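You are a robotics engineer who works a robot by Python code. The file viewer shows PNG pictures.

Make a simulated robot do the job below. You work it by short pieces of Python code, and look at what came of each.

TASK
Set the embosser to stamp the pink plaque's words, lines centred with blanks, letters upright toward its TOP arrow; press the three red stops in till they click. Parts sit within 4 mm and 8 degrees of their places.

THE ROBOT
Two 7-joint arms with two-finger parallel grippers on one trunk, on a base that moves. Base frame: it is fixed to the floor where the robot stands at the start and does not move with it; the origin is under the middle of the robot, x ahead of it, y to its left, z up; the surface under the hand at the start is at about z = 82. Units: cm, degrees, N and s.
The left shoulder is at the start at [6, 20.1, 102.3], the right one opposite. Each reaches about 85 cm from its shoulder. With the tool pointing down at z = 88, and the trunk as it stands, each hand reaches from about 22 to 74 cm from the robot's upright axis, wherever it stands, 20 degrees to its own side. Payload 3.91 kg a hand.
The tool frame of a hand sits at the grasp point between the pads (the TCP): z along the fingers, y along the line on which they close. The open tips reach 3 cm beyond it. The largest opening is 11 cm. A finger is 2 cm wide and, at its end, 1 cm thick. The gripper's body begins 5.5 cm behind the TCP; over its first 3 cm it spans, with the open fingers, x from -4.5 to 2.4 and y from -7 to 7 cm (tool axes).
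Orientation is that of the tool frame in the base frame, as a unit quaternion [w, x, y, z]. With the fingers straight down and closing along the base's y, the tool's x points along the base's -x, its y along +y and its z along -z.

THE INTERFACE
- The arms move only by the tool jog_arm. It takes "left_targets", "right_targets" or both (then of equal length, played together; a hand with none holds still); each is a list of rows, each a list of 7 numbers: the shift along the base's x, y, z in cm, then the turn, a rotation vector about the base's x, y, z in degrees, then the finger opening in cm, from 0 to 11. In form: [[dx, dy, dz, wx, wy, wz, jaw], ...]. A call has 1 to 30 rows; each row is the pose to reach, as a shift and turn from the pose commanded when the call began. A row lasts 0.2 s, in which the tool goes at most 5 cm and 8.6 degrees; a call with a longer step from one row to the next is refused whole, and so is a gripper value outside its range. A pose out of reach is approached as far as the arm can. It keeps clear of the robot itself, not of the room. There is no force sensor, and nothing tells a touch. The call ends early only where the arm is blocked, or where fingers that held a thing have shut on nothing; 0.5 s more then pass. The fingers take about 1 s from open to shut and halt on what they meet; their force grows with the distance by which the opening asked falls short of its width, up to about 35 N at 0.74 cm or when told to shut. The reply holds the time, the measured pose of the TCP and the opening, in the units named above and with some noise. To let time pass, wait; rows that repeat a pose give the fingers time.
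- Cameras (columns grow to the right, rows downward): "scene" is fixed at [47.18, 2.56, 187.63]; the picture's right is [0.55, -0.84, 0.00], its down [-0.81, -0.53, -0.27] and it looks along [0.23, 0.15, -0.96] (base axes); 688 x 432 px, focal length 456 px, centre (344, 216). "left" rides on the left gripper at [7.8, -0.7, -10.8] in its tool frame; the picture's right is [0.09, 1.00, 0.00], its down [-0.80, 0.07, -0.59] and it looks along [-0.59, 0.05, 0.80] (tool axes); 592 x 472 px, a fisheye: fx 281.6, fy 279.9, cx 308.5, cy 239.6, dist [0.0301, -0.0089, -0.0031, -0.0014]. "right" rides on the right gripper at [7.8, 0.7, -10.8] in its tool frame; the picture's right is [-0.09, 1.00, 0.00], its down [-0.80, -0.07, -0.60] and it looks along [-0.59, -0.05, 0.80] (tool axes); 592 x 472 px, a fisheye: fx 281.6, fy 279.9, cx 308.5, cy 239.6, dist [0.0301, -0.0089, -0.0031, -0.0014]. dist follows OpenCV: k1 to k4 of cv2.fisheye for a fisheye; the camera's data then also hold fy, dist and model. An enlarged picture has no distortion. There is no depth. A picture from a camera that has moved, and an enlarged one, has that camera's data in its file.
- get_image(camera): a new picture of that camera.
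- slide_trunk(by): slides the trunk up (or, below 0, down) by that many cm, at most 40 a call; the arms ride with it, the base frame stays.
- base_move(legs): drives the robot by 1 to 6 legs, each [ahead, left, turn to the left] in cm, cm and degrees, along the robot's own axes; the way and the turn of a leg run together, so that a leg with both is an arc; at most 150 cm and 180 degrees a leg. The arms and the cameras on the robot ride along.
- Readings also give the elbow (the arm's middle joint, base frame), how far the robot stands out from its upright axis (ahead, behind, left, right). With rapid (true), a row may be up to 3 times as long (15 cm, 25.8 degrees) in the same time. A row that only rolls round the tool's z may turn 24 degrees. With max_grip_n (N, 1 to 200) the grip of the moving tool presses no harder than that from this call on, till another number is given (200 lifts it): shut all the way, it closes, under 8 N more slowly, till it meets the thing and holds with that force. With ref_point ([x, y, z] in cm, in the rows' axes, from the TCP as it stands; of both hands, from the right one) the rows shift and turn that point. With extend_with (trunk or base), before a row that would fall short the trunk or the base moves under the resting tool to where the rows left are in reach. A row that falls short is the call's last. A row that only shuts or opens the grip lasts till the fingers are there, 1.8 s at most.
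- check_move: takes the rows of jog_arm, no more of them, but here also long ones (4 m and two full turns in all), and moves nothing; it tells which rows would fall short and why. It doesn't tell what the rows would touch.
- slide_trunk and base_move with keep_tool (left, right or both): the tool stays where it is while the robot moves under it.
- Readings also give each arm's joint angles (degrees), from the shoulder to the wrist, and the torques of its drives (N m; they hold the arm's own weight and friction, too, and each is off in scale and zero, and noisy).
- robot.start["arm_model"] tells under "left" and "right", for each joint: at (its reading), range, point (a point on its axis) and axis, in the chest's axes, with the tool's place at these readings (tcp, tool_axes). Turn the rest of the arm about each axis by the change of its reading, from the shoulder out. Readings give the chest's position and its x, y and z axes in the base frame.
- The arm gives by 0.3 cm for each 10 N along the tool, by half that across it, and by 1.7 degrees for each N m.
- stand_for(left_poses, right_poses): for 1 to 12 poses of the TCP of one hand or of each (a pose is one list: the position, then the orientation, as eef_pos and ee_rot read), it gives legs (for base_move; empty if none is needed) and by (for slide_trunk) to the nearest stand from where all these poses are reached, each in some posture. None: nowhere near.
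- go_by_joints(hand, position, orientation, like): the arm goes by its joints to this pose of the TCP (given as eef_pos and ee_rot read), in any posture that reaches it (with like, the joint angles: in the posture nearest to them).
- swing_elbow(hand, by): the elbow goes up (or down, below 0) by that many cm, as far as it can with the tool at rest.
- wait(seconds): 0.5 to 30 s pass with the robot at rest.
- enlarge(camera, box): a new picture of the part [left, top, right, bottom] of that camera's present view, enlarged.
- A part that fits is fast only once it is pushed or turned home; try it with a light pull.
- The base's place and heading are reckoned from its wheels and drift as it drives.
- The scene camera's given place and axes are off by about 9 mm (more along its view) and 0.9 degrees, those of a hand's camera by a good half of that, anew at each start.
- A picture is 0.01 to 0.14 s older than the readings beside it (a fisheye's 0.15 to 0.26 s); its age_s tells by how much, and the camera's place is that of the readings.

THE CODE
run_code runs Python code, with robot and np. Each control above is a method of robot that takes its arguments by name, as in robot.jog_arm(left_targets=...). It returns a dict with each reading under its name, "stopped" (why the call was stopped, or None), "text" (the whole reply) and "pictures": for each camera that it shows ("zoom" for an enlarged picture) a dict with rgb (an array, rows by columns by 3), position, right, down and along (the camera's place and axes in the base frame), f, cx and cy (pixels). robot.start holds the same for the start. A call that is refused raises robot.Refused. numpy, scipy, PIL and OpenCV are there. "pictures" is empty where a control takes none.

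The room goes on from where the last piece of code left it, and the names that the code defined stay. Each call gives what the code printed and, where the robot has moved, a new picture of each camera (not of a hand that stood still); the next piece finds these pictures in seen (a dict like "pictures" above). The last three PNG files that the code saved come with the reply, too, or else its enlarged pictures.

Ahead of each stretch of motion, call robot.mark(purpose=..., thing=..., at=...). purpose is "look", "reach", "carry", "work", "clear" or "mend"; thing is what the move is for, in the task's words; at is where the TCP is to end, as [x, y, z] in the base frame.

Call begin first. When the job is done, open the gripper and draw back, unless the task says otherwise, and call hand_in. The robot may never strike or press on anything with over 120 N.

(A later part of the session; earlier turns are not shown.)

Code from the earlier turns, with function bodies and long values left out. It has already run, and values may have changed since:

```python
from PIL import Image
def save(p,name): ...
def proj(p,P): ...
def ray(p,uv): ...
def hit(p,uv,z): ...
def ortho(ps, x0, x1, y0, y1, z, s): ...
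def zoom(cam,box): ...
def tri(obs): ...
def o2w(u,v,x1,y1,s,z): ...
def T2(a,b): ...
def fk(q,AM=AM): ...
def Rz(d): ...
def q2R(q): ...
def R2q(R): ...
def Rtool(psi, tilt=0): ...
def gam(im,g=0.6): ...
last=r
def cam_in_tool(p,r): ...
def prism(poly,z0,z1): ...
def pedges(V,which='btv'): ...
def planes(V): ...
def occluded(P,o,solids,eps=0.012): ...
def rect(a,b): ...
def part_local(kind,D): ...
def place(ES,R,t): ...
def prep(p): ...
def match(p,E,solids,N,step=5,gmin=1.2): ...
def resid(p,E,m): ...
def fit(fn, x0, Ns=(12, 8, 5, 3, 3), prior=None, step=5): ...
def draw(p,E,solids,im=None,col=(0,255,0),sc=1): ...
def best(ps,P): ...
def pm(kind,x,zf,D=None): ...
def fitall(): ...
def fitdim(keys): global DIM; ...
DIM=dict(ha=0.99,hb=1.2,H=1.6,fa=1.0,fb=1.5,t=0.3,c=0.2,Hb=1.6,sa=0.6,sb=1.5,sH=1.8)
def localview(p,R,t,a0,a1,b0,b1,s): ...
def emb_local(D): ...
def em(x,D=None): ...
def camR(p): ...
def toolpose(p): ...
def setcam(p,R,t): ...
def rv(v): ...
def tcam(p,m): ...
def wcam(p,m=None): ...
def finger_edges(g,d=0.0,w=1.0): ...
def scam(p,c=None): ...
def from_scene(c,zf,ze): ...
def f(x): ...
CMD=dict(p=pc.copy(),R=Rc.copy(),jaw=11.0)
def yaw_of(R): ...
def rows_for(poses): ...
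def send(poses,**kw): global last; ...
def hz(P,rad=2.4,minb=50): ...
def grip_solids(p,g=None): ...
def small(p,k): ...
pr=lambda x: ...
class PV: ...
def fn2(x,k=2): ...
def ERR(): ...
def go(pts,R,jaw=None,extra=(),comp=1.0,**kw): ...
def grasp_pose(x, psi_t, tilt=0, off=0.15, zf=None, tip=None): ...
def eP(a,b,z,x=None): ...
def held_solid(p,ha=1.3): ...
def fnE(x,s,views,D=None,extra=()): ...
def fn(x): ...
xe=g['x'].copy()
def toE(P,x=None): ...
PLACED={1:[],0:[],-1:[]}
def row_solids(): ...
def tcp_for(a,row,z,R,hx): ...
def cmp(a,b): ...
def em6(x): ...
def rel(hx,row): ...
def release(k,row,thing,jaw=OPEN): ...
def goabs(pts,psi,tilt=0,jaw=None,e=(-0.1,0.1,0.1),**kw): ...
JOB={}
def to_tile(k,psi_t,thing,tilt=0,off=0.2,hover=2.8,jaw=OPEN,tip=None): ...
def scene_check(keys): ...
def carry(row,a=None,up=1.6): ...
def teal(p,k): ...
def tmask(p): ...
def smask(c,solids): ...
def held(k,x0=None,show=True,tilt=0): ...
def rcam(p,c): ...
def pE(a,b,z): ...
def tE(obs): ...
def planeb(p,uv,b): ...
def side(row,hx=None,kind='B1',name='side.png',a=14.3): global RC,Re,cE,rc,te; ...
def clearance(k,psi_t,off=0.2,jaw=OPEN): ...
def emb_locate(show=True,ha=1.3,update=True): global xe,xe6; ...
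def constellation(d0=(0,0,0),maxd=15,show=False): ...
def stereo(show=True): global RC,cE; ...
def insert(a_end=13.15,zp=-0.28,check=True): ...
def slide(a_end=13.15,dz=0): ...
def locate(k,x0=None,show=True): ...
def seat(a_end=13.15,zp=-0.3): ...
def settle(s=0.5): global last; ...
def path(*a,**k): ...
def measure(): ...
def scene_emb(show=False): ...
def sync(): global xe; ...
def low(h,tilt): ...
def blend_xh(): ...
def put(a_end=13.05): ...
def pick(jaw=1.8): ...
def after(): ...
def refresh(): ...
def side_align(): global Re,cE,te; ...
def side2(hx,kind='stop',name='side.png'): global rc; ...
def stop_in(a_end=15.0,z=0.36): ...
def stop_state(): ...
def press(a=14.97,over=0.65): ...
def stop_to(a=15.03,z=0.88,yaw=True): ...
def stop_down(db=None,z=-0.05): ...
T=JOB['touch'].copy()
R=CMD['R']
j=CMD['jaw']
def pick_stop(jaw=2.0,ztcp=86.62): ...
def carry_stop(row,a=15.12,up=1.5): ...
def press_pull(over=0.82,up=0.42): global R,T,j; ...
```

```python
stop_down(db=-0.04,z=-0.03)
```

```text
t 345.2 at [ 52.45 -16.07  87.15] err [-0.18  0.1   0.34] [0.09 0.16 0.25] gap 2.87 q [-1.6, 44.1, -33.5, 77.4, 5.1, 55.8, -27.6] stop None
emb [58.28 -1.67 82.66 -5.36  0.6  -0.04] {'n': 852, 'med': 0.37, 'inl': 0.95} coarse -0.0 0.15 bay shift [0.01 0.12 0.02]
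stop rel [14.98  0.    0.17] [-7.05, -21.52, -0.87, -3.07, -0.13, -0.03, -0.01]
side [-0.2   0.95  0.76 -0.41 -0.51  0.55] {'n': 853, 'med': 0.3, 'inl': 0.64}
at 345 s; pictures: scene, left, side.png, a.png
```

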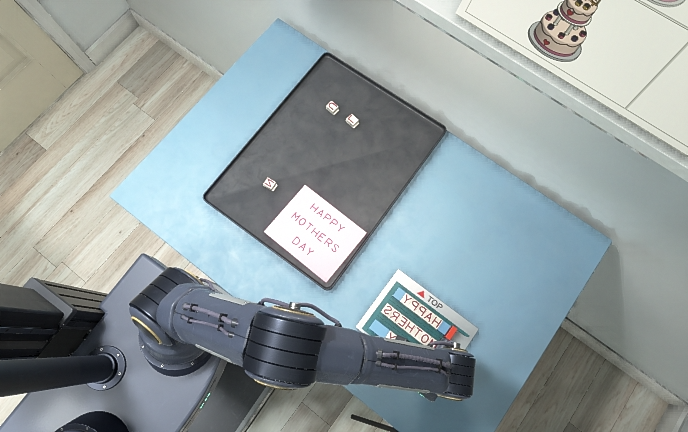

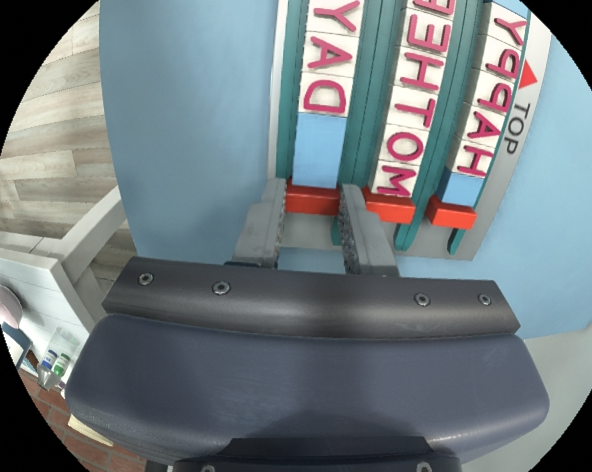

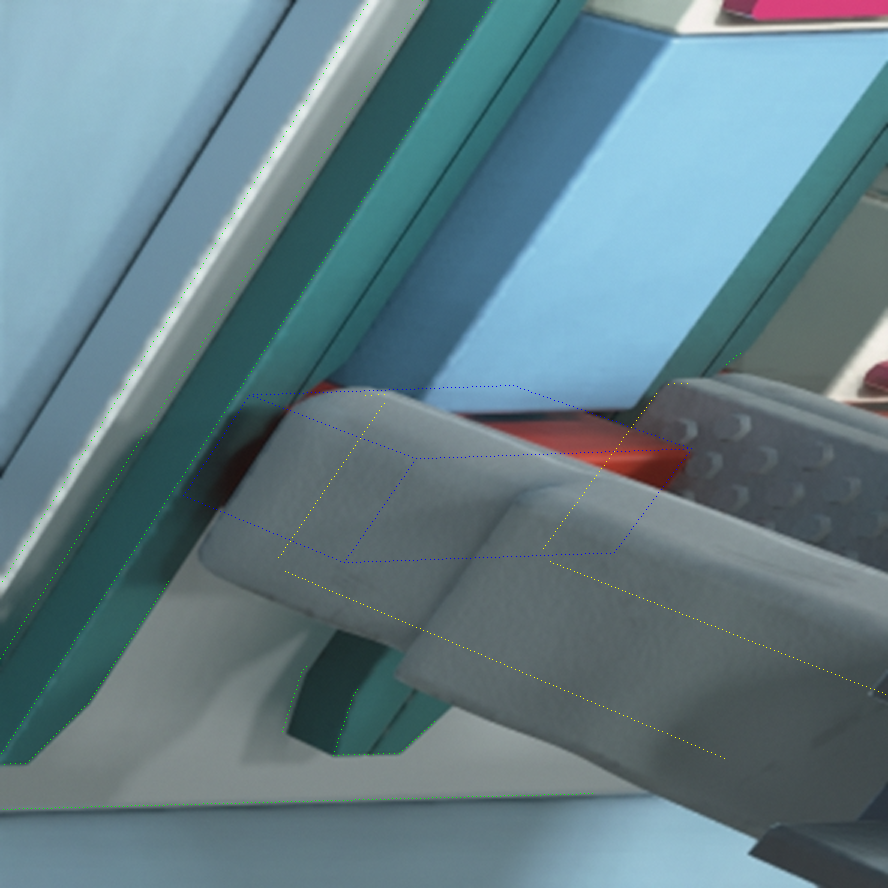

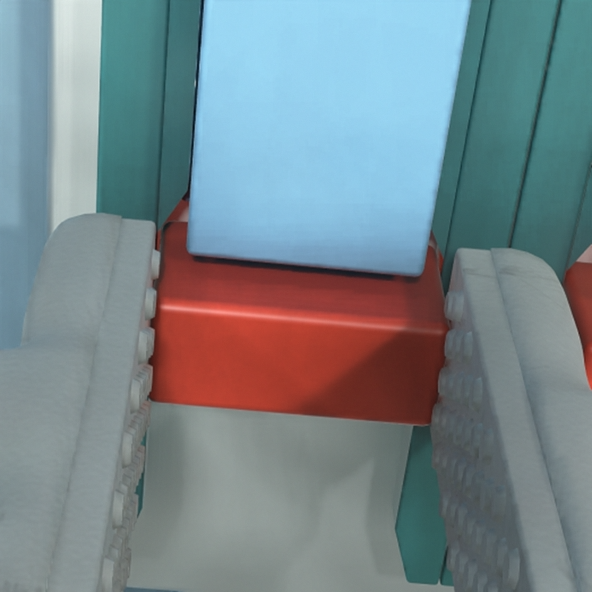

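```python
JOB['touch']=CMD['p']-[0,0,0.12]
press_pull(over=0.82,up=0.5)
```

```text
t 346.1 at [ 52.45 -16.07  86.89] err [-0.18  0.11  1.02] [-0.04  0.06  0.36] gap 2.87 q [-1.4, 44.4, -33.4, 77.3, 5.1, 55.5, -27.5] stop None
emb [58.25 -1.64 82.54 -5.23  0.58 -0.02] {'n': 775, 'med': 0.39, 'inl': 0.93} coarse -0.05 0.0 bay shift [-0.02  0.01 -0.12]
stop rel [14.99 -0.    0.02] [-2.94, -8.37, 0.45, -0.82, 0.26, -0.62, -0.05]
side [-0.3   0.93  0.72 -0.35 -0.51  0.62] {'n': 861, 'med': 0.65, 'inl': 0.69}
t 347.2 at [ 52.44 -16.07  87.38] err [-0.19  0.1   0.19] [0.08 0.24 0.22] gap 2.87 q [-1.7, 43.8, -33.4, 77.3, 4.9, 56.2, -27.4] stop None
emb [58.27 -1.62 82.77 -5.36  0.51 -0.09] {'n': 993, 'med': 0.42, 'inl': 0.95} coarse 0.15 0.05 bay shift [-0.02 -0.02  0.22]
stop rel [15.03  0.    0.29] [-6.92, -21.62, -0.82, -3.82, -0.03, 0.02, 0.03]
side [-0.33  0.92  0.88 -0.42 -0.39  0.46] {'n': 864, 'med': 0.32, 'inl': 0.64}
at 347 s; pictures: scene, b.png, side.png, a.png
```

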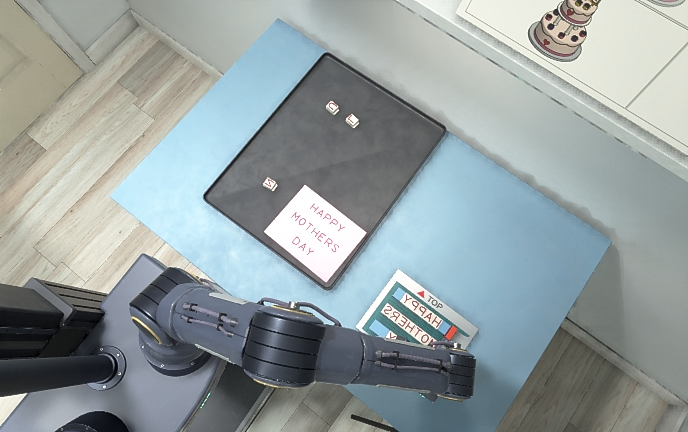

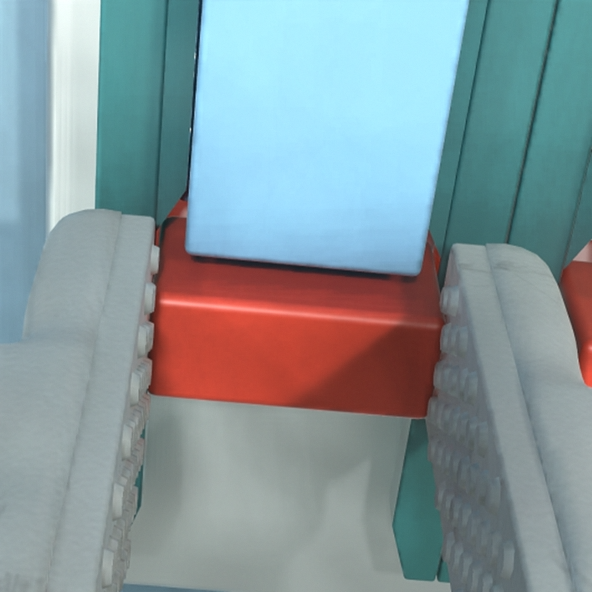

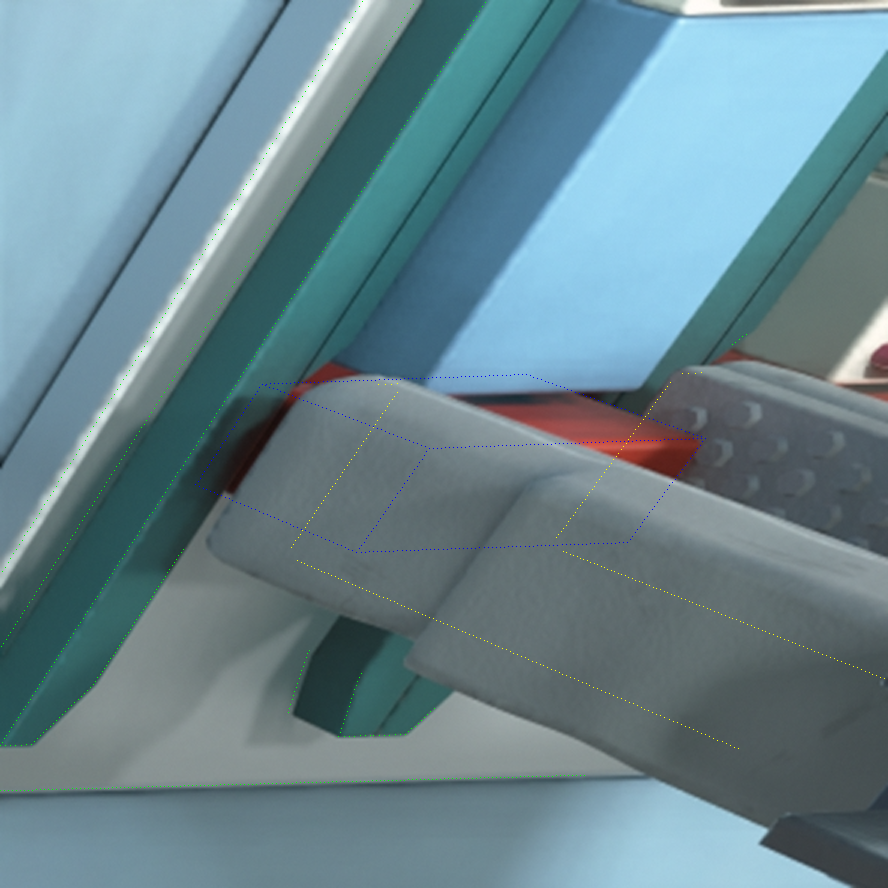

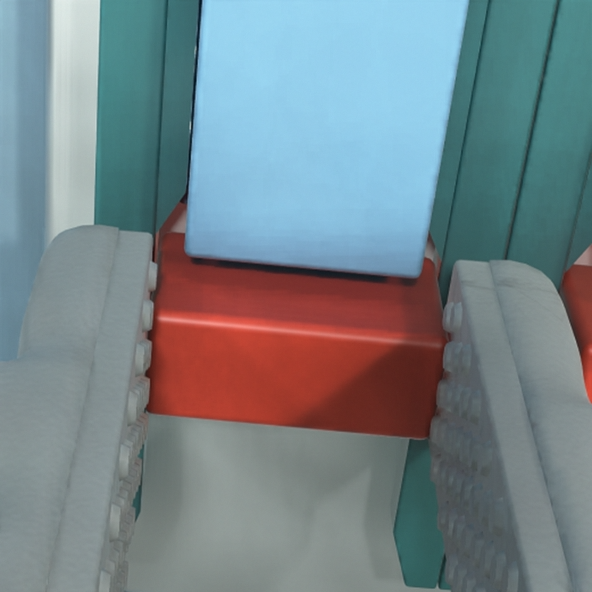

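```python
Re0=Rz(xe[3]-90);p0=CMD['p'].copy();v=Re0@[0.06,0,1.25]
robot.mark(purpose='work',thing='red stop',at=(CMD['act'][1]+v).tolist())
send([(p0+v*f,R,j) for f in (0.35,0.8,0.98,1)]);stop_state()
```

```text
t 348.4 at [ 52.36 -16.16  88.52] err [-0.27  0.07  0.08] [0.09 0.11 0.17] gap 2.87 q [-2.4, 42.8, -33.6, 76.8, 4.4, 57.8, -26.9] stop None
emb [58.32 -1.61 82.57 -5.49  0.75 -0.13] {'n': 855, 'med': 0.38, 'inl': 0.92} coarse -0.1 0.0 bay shift [-0.02  0.01 -0.19]
stop rel [15.15 -0.05  1.64] [-5.97, -22.02, -0.62, -3.86, -0.04, 0.08, -0.03]
side [-0.31  0.96  0.72 -0.57 -0.58  0.34] {'n': 885, 'med': 0.44, 'inl': 0.65}
at 348 s; pictures: scene, left, side.png, a.png
```

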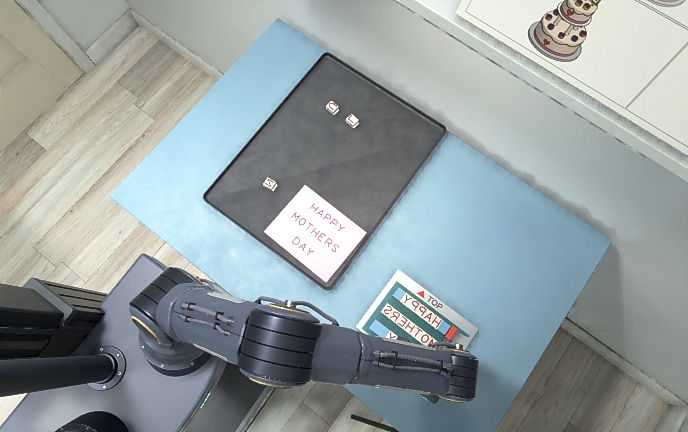

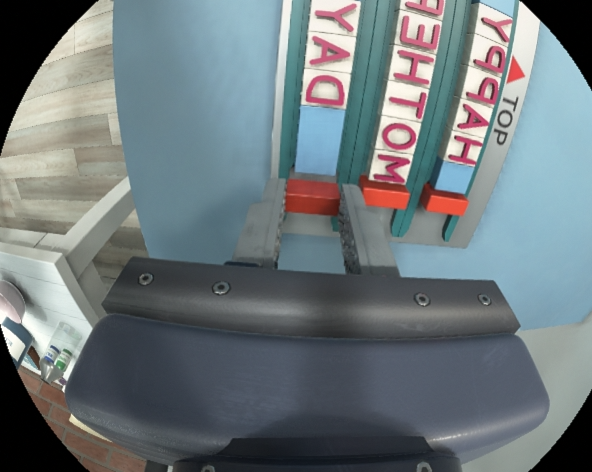

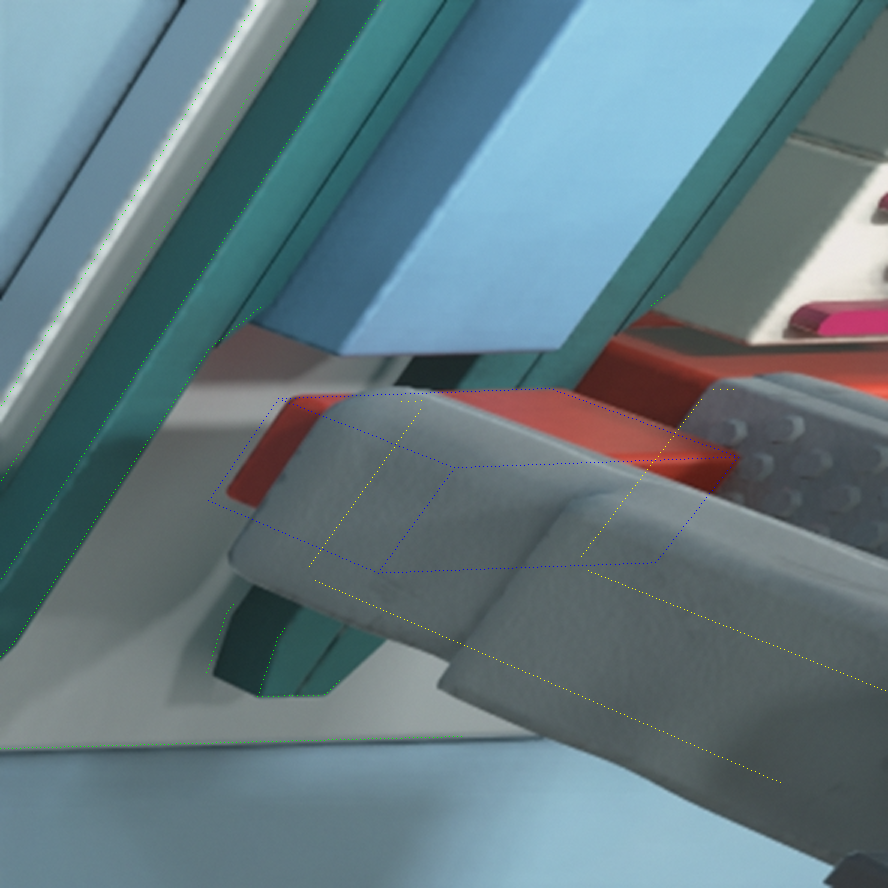

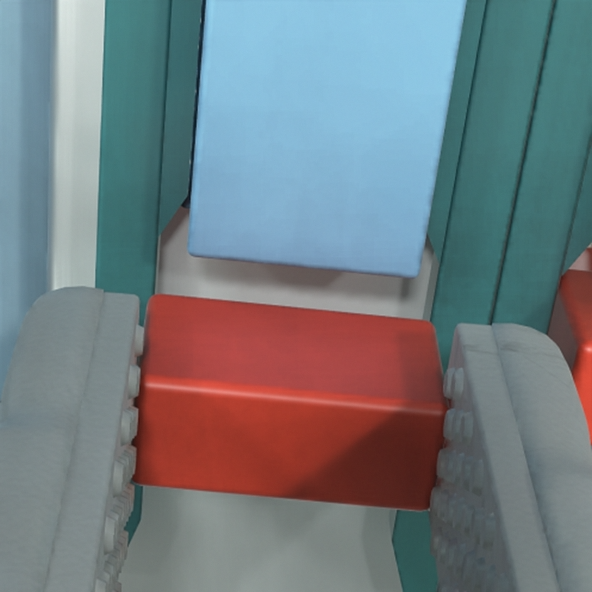

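```python
p0=CMD['p'].copy();Tn=np.r_[(p0+Re0@[0.02,0.02,0])[:2],T[2]];JOB['touch']=Tn
robot.mark(purpose='work',thing='red stop',at=(Tn+[-0.2,0.08,0.25]).tolist())
H=p0[2]-Tn[2]
send([(Tn+[0,0,H*f+0.04],R,j) for f in (0.85,0.55,0.33,0.15,0.03,0)]);stop_state()
```

```text
t 349.7 at [ 52.44 -16.09  87.02] err [-0.2   0.17  0.29] [-0.06  0.29  0.24] gap 2.87 q [-1.2, 44.0, -33.0, 77.4, 4.9, 55.7, -27.5] stop None
emb [58.27 -1.57 82.6  -5.47  0.31 -0.28] {'n': 1098, 'med': 0.37, 'inl': 0.89} coarse 0.05 0.0 bay shift [-0.03 -0.04  0.03]
stop rel [15.11  0.03  0.08] [-4.76, -19.25, -0.88, -2.94, -0.22, -0.18, -0.05]
side [-0.4   0.98  0.73 -0.42 -0.21  0.33] {'n': 846, 'med': 0.63, 'inl': 0.74}
at 350 s; pictures: scene, left, side.png, a.png
```

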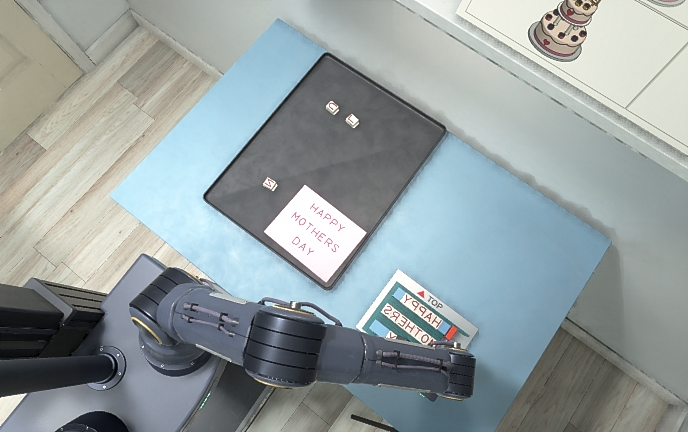

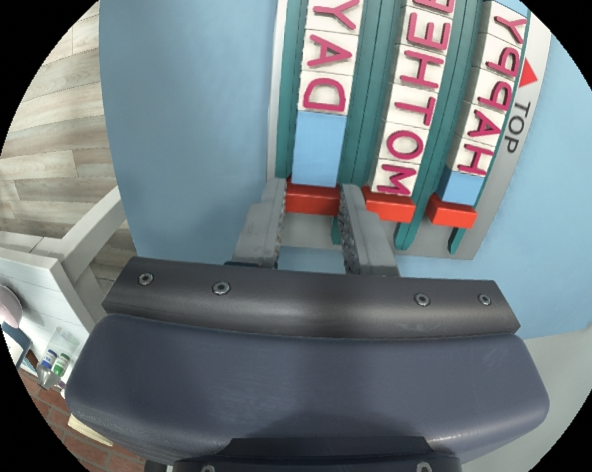

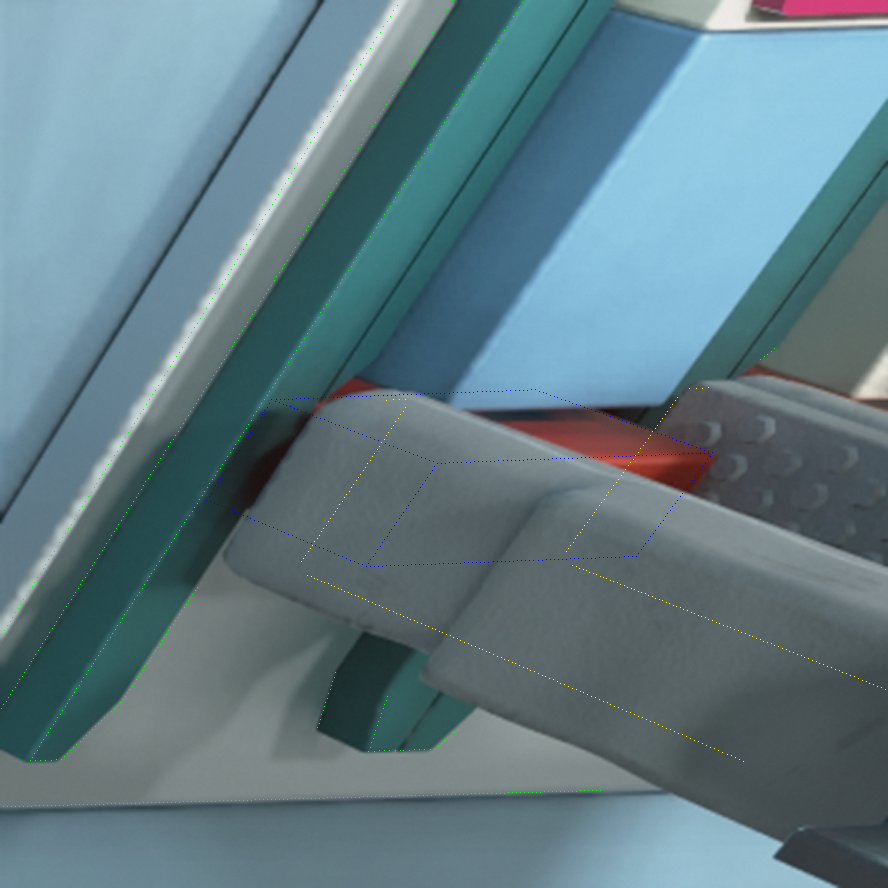

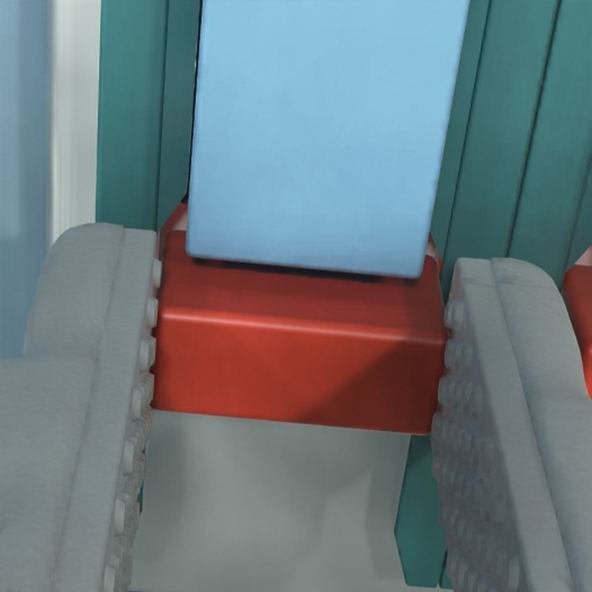

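```python
press_pull(over=0.85,up=0.5)
```

```text
t 350.6 at [ 52.35 -16.05  86.85] err [-0.29  0.21  1.01] [-0.04  0.24  0.24] gap 2.87 q [-1.1, 44.3, -32.9, 77.2, 4.9, 55.6, -27.4] stop None
emb [58.21 -1.58 82.57 -5.46  0.22 -0.09] {'n': 1101, 'med': 0.36, 'inl': 0.91} coarse 0.05 -0.05 bay shift [ 0.02 -0.06 -0.04]
stop rel [15.05  0.   -0.07] [-2.98, -8.81, 0.42, -1.2, 0.2, -0.61, 0.03]
side [-0.29  0.95  0.58 -0.34 -0.05  0.27] {'n': 864, 'med': 0.45, 'inl': 0.65}
t 351.7 at [ 52.49 -16.19  87.61] err [-0.16  0.06  0.42] [-0.07  0.2   0.27] gap 2.87 q [-1.4, 43.7, -33.0, 76.9, 4.6, 56.5, -27.2] stop None
emb [58.21 -2.08 82.58 -5.34  0.36 -0.24] {'n': 525, 'med': 0.23, 'inl': 0.94} coarse 0.5 0.1 bay shift [0.5  0.08 0.02]
stop rel [14.69  0.08  0.7 ] [-7.15, -21.11, -0.83, -3.73, -0.12, 0.02, -0.04]
side [-0.36  0.52  0.62 -0.46 -0.24  0.21] {'n': 885, 'med': 0.41, 'inl': 0.67}
at 352 s; pictures: scene, left, b.png, side.png, a.png
```

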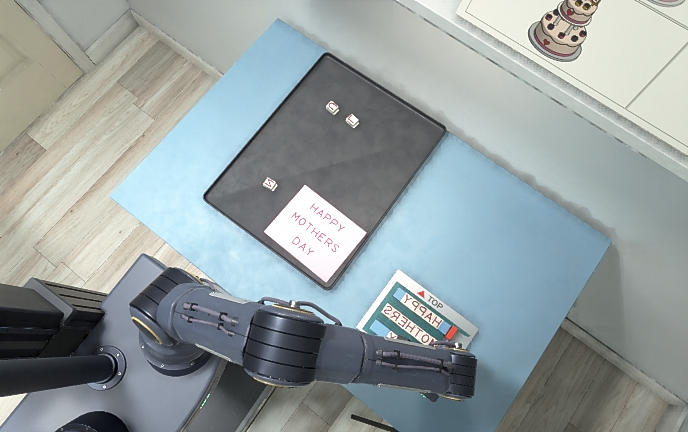

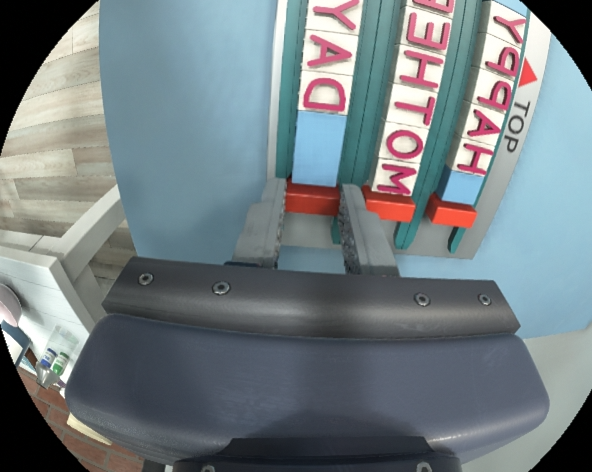

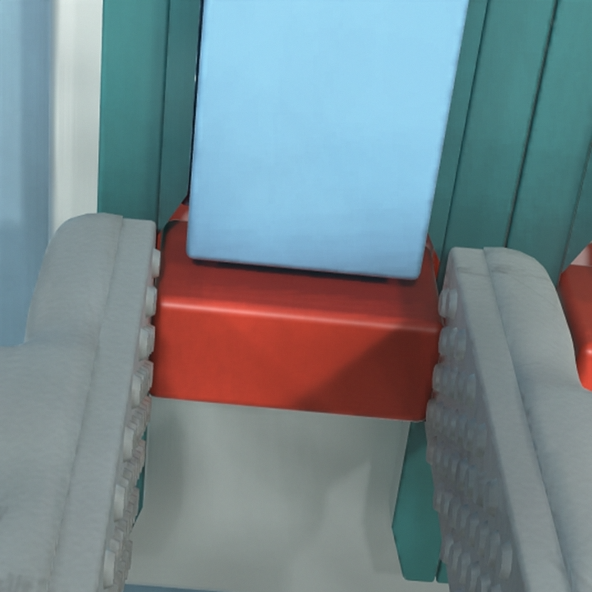

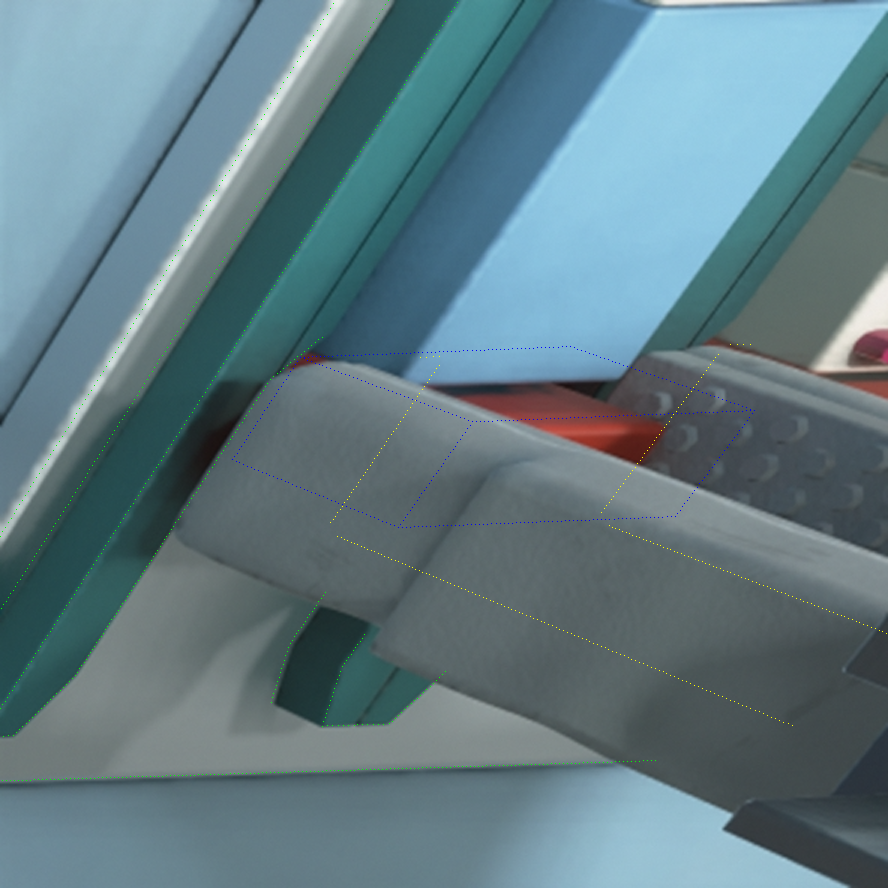

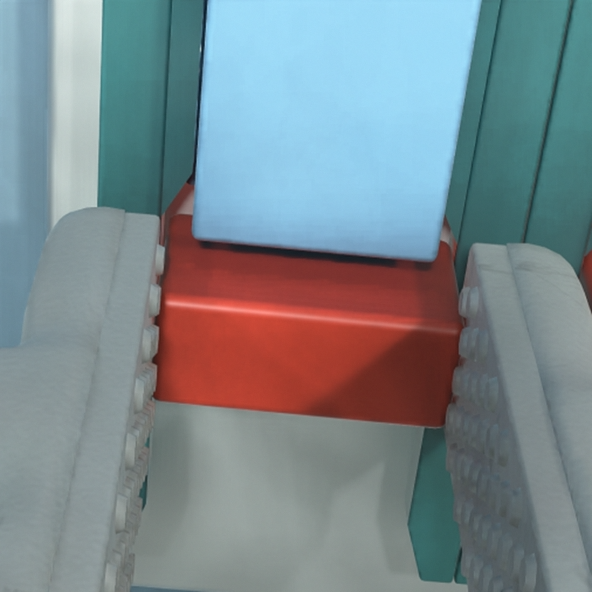

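```python
print(last['left_eef_pos'],CMD['pic'].get('age_s'))
settle();xe[:]=[58.21,-1.58,82.62,-5.4];xe6[:4]=xe
print(last['left_eef_pos']);stop_state()
```

```text
[52.53, -16.15, 87.57] 0.186
t 352.2 [ 52.49 -16.21  87.59] [-1.4, 43.7, -33.0, 76.9, 4.6, 56.5, -27.2]
[52.53, -16.16, 87.55]
emb [58.22 -1.69 82.71 -5.03  0.56 -0.2 ] {'n': 917, 'med': 0.37, 'inl': 0.96} coarse 0.1 0.1 bay shift [0.11 0.12 0.09]
stop rel [15.07  0.03  0.56] [-6.38, -20.78, -0.5, -3.35, -0.03, -0.08, -0.01]
side [-0.31  0.99  0.86 -0.53 -0.45  0.51] {'n': 926, 'med': 0.35, 'inl': 0.71}
at 352 s; pictures: scene, side.png, a.png
```

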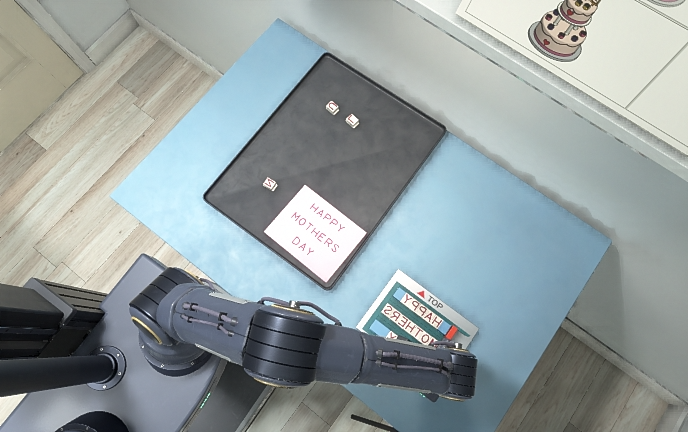

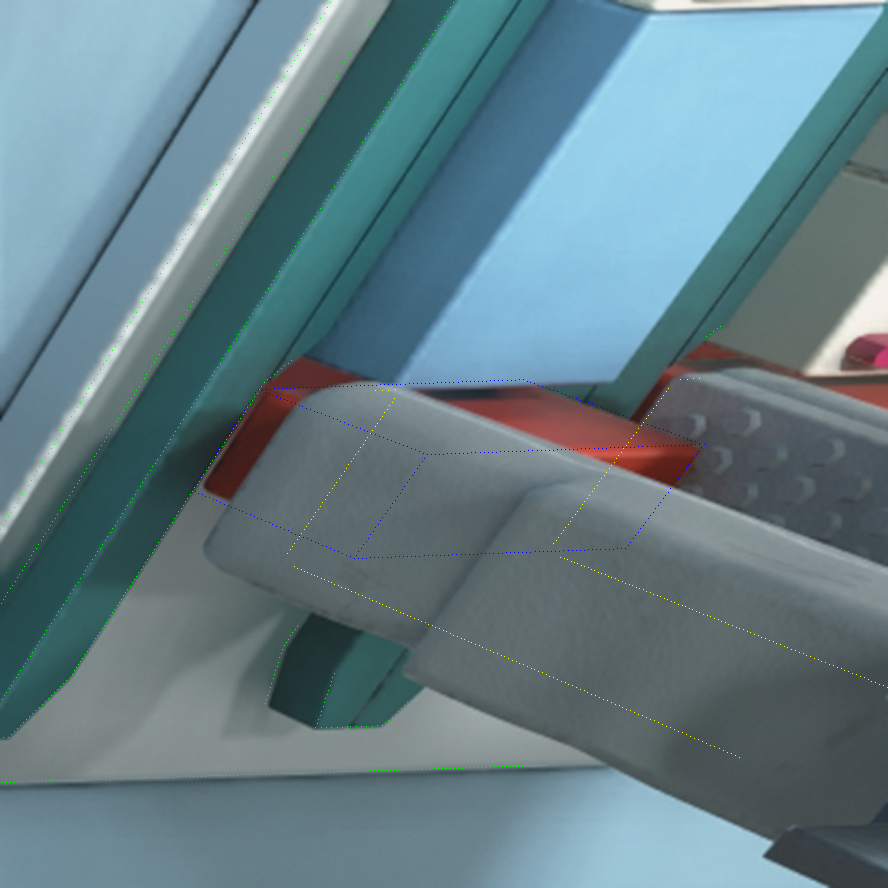

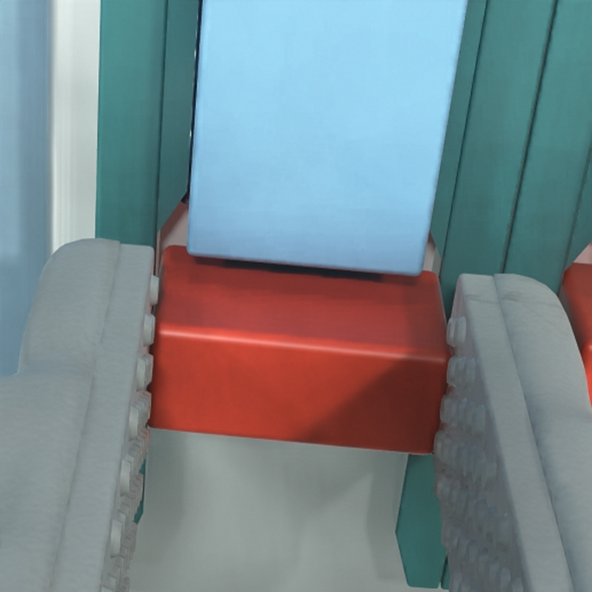

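```python
Tn=JOB['touch'].copy()
robot.mark(purpose='work',thing='red stop',at=(Tn+[-0.2,0.08,0.25]).tolist())
send([(Tn+[0,0,v],R,j) for v in (0.95,1.5,1.7,1.5,1.05,0.65,0.33,0.1,0.04)]);stop_state()
```

```text
t 354.4 at [ 52.49 -16.18  86.97] err [-0.16  0.08  0.24] [0.02 0.19 0.2 ] gap 2.87 q [-1.0, 44.1, -32.7, 77.1, 4.6, 55.8, -27.2] stop None
emb [58.27 -1.71 82.6  -5.1   0.64 -0.02] {'n': 768, 'med': 0.4, 'inl': 0.92} coarse 0.05 0.05 bay shift [ 0.02  0.04 -0.11]
stop rel [15.02 -0.02  0.06] [-6.67, -20.44, -0.01, -3.26, 0.22, -0.32, -0.07]
side [-0.28  0.97  0.77 -0.43 -0.52  0.44] {'n': 929, 'med': 0.36, 'inl': 0.66}
at 354 s; pictures: scene, left, side.png, a.png
```

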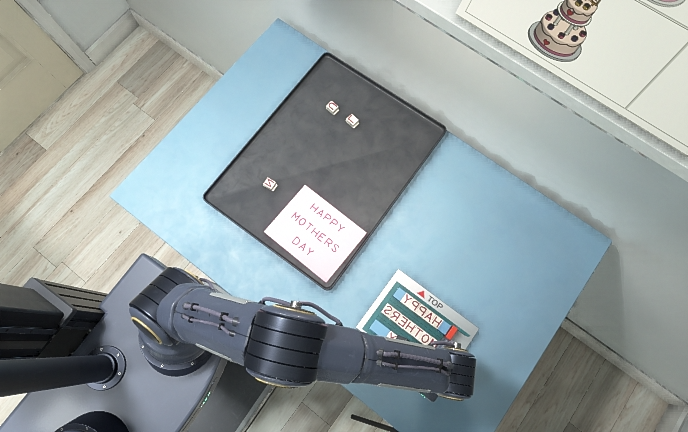

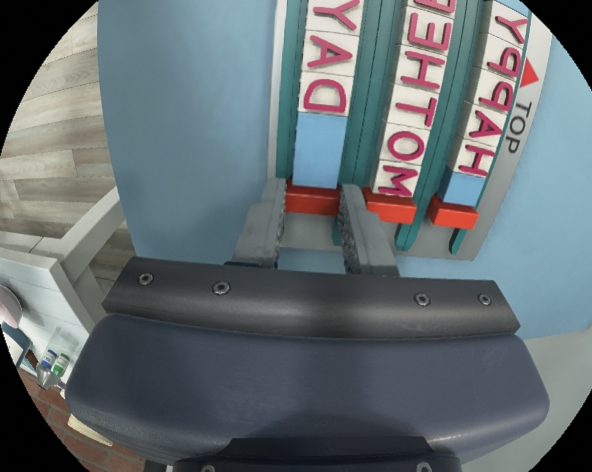

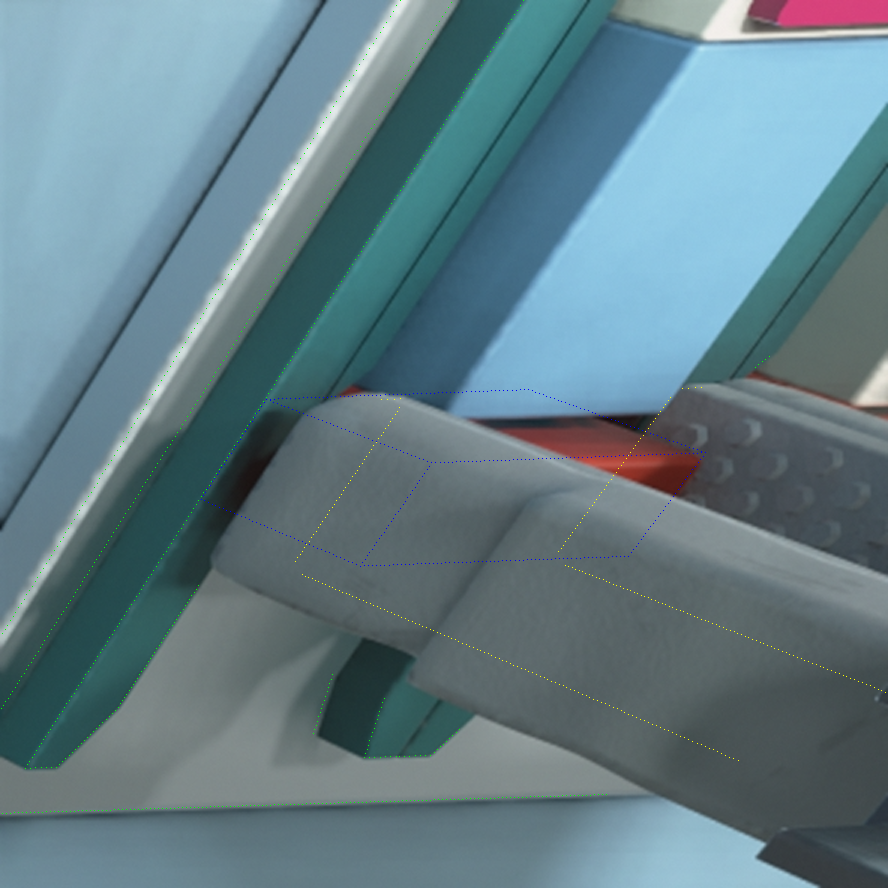

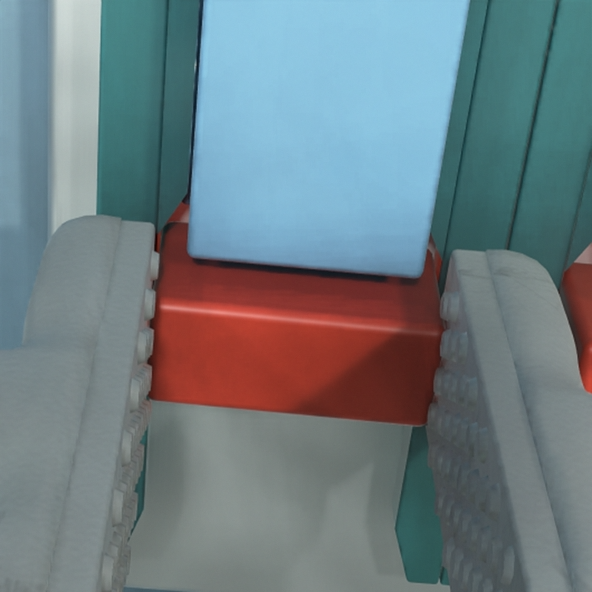

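```python
import cv2
BOX=[236,130,388,251]
def snap():return zoom('left',BOX)['rgb']
def shift(A,B,box):
    l,t,r_,b=box;g=lambda I:cv2.GaussianBlur(cv2.cvtColor(I,cv2.COLOR_RGB2GRAY),(0,0),1.2).astype(np.float32)
    m=25;res=cv2.matchTemplate(g(B)[t-m:b+m,l-m:r_+m],g(A)[t:b,l:r_],cv2.TM_CCOEFF_NORMED);y,x=np.unravel_index(res.argmax(),res.shape);return x-m,y-m,round(float(res.max()),3)
T=JOB['touch'].copy()
robot.mark(purpose='work',thing='red stop',at=(CMD['act'][1]-[0,0,0.1]).tolist())
I0=snap()
send([(T-[0,0,0.85*f],R,j) for f in (0.3,0.6,0.85,1)]);stop_state();I1=snap()
send([(T+[0,0,v],R,j) for v in (-0.5,-0.05,0.2)]);settle();stop_state();I2=snap()
print(last['left_eef_pos'])
Image.fromarray(np.hstack([I0,I1,I2])).save('cmp.png')
```

```text
t 355.3 at [ 52.57 -16.17  87.06] err [-0.08  0.09  1.22] [-0.04  0.14  0.2 ] gap 2.87 q [-0.8, 44.3, -32.6, 77.0, 4.6, 55.7, -27.2] stop None
emb [58.36 -1.73 82.74 -5.17  0.65 -0.12] {'n': 942, 'med': 0.38, 'inl': 0.96} coarse 0.1 0.15 bay shift [0.   0.07 0.14]
stop rel [15.01 -0.    0.01] [-4.24, -9.72, 0.78, -1.2, 0.28, -0.67, -0.01]
side [-0.11  0.99  0.72 -0.44 -0.55  0.37] {'n': 918, 'med': 0.33, 'inl': 0.68}
t 356.1 at [ 52.5  -16.21  87.  ] err [-0.14  0.04  0.11] [-0.02  0.27  0.33] gap 2.87 q [-1.0, 44.0, -32.6, 77.2, 4.5, 55.9, -27.0] stop None
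t 356.6 [ 52.49 -16.24  86.92] [-1.0, 44.0, -32.5, 77.2, 4.5, 55.8, -27.1]
emb [58.33 -1.77 82.64 -5.38  0.32 -0.21] {'n': 1194, 'med': 0.39, 'inl': 0.91} coarse 0.1 -0.05 bay shift [ 0.05 -0.09 -0.09]
stop rel [15.05 -0.01 -0.06] [-8.87, -24.68, -0.15, -4.75, 0.14, -0.1, 0.0]
side [-0.21  0.92  0.82 -0.52 -0.21  0.33] {'n': 913, 'med': 0.36, 'inl': 0.7}
[52.41, -16.03, 87.1]
at 357 s; pictures: scene, side.png, a.png, cmp.png
```

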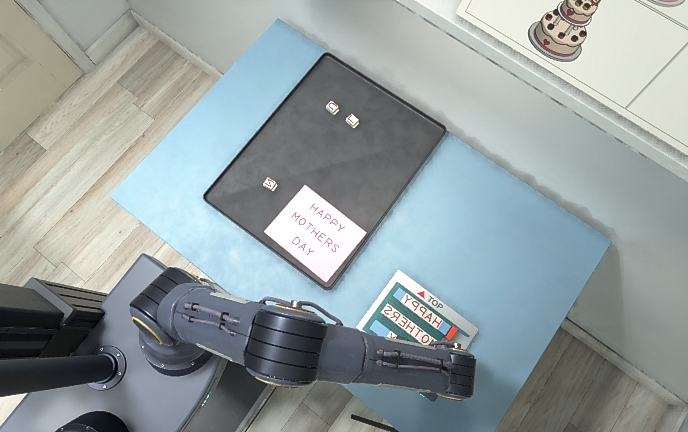

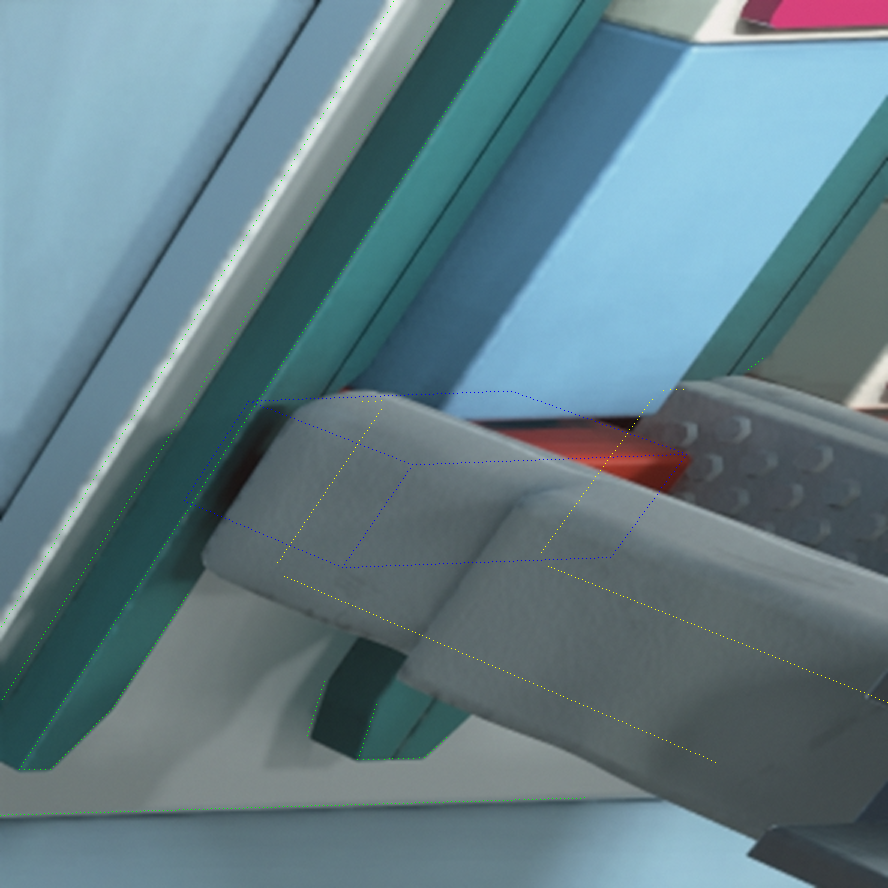

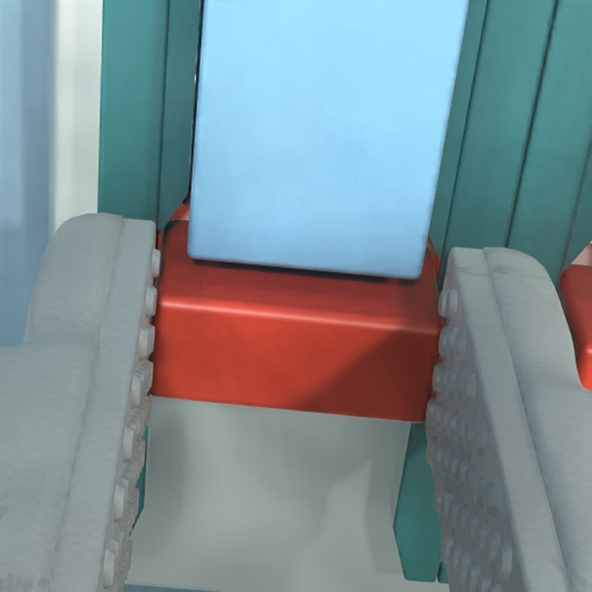

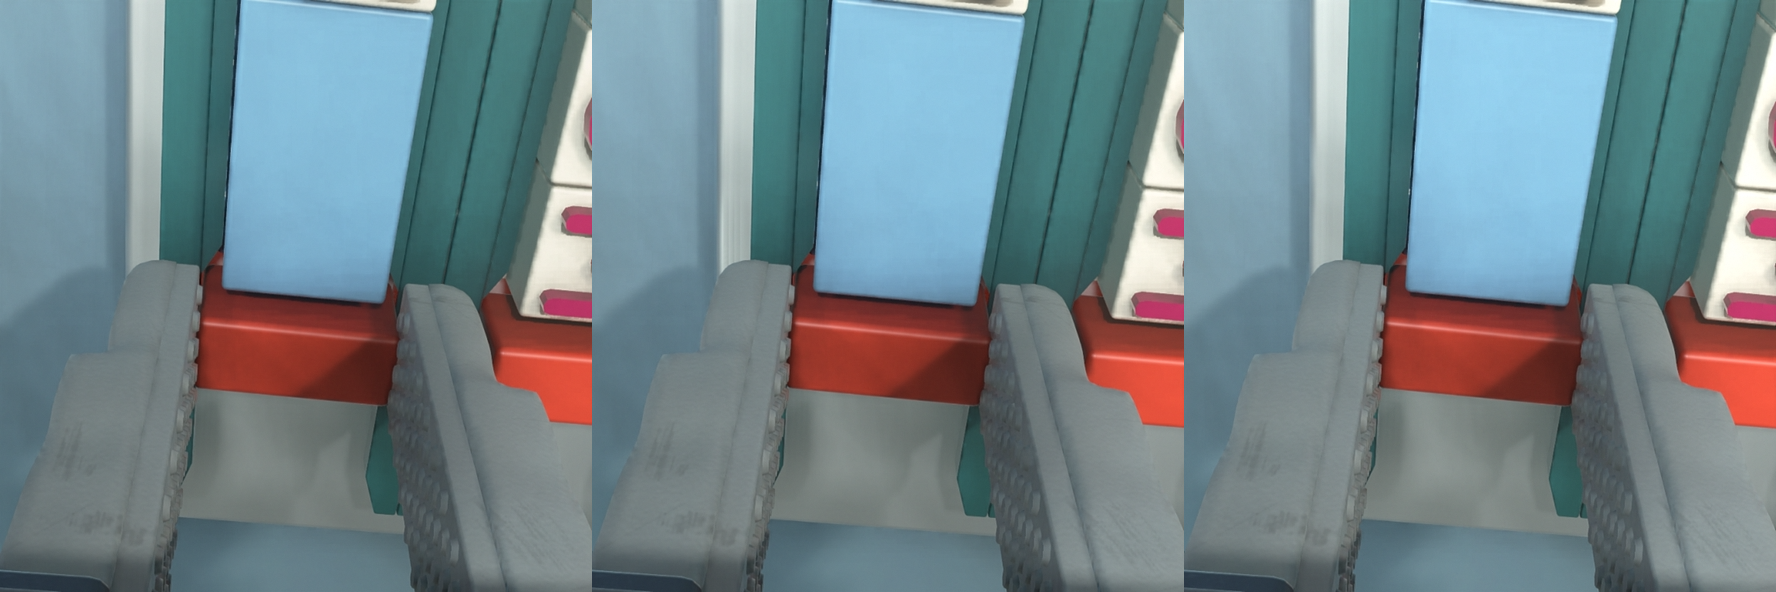

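```python
print('shift pressed->pulled',shift(I1,I2,(215,240,400,300)),'before->pressed',shift(I0,I1,(215,240,400,298)))
robot.mark(purpose='clear',thing='red stop',at=CMD['act'][1].tolist())
Tn=T+[0,0,0.02]
send([(Tn,R,j),(Tn,R,3.4)]);PLACED[-1].append('s1')
stop_state()
```

```text
shift pressed->pulled (np.int64(0), np.int64(0), 0.998) before->pressed (np.int64(-1), np.int64(2), 0.995)
t 357.5 at [ 52.3  -16.3   86.96] err [-0.34 -0.04  0.25] [0.17 0.05 0.33] gap 3.4 q [-1.1, 44.3, -32.7, 76.9, 4.3, 56.1, -26.8] stop None
emb [58.14 -1.8  82.55 -5.13  0.63  0.01] {'n': 1339, 'med': 0.42, 'inl': 0.89} coarse -0.0 -0.15 bay shift [ 0.05 -0.11 -0.09]
stop rel [15.04 -0.05  0.09] [-7.44, -20.87, -0.65, -3.58, -0.14, 0.0, 0.05]
side [-0.31  0.91  0.74 -0.32 -0.55  0.57] {'n': 915, 'med': 0.41, 'inl': 0.72}
at 358 s; pictures: scene, left, side.png, a.png
```

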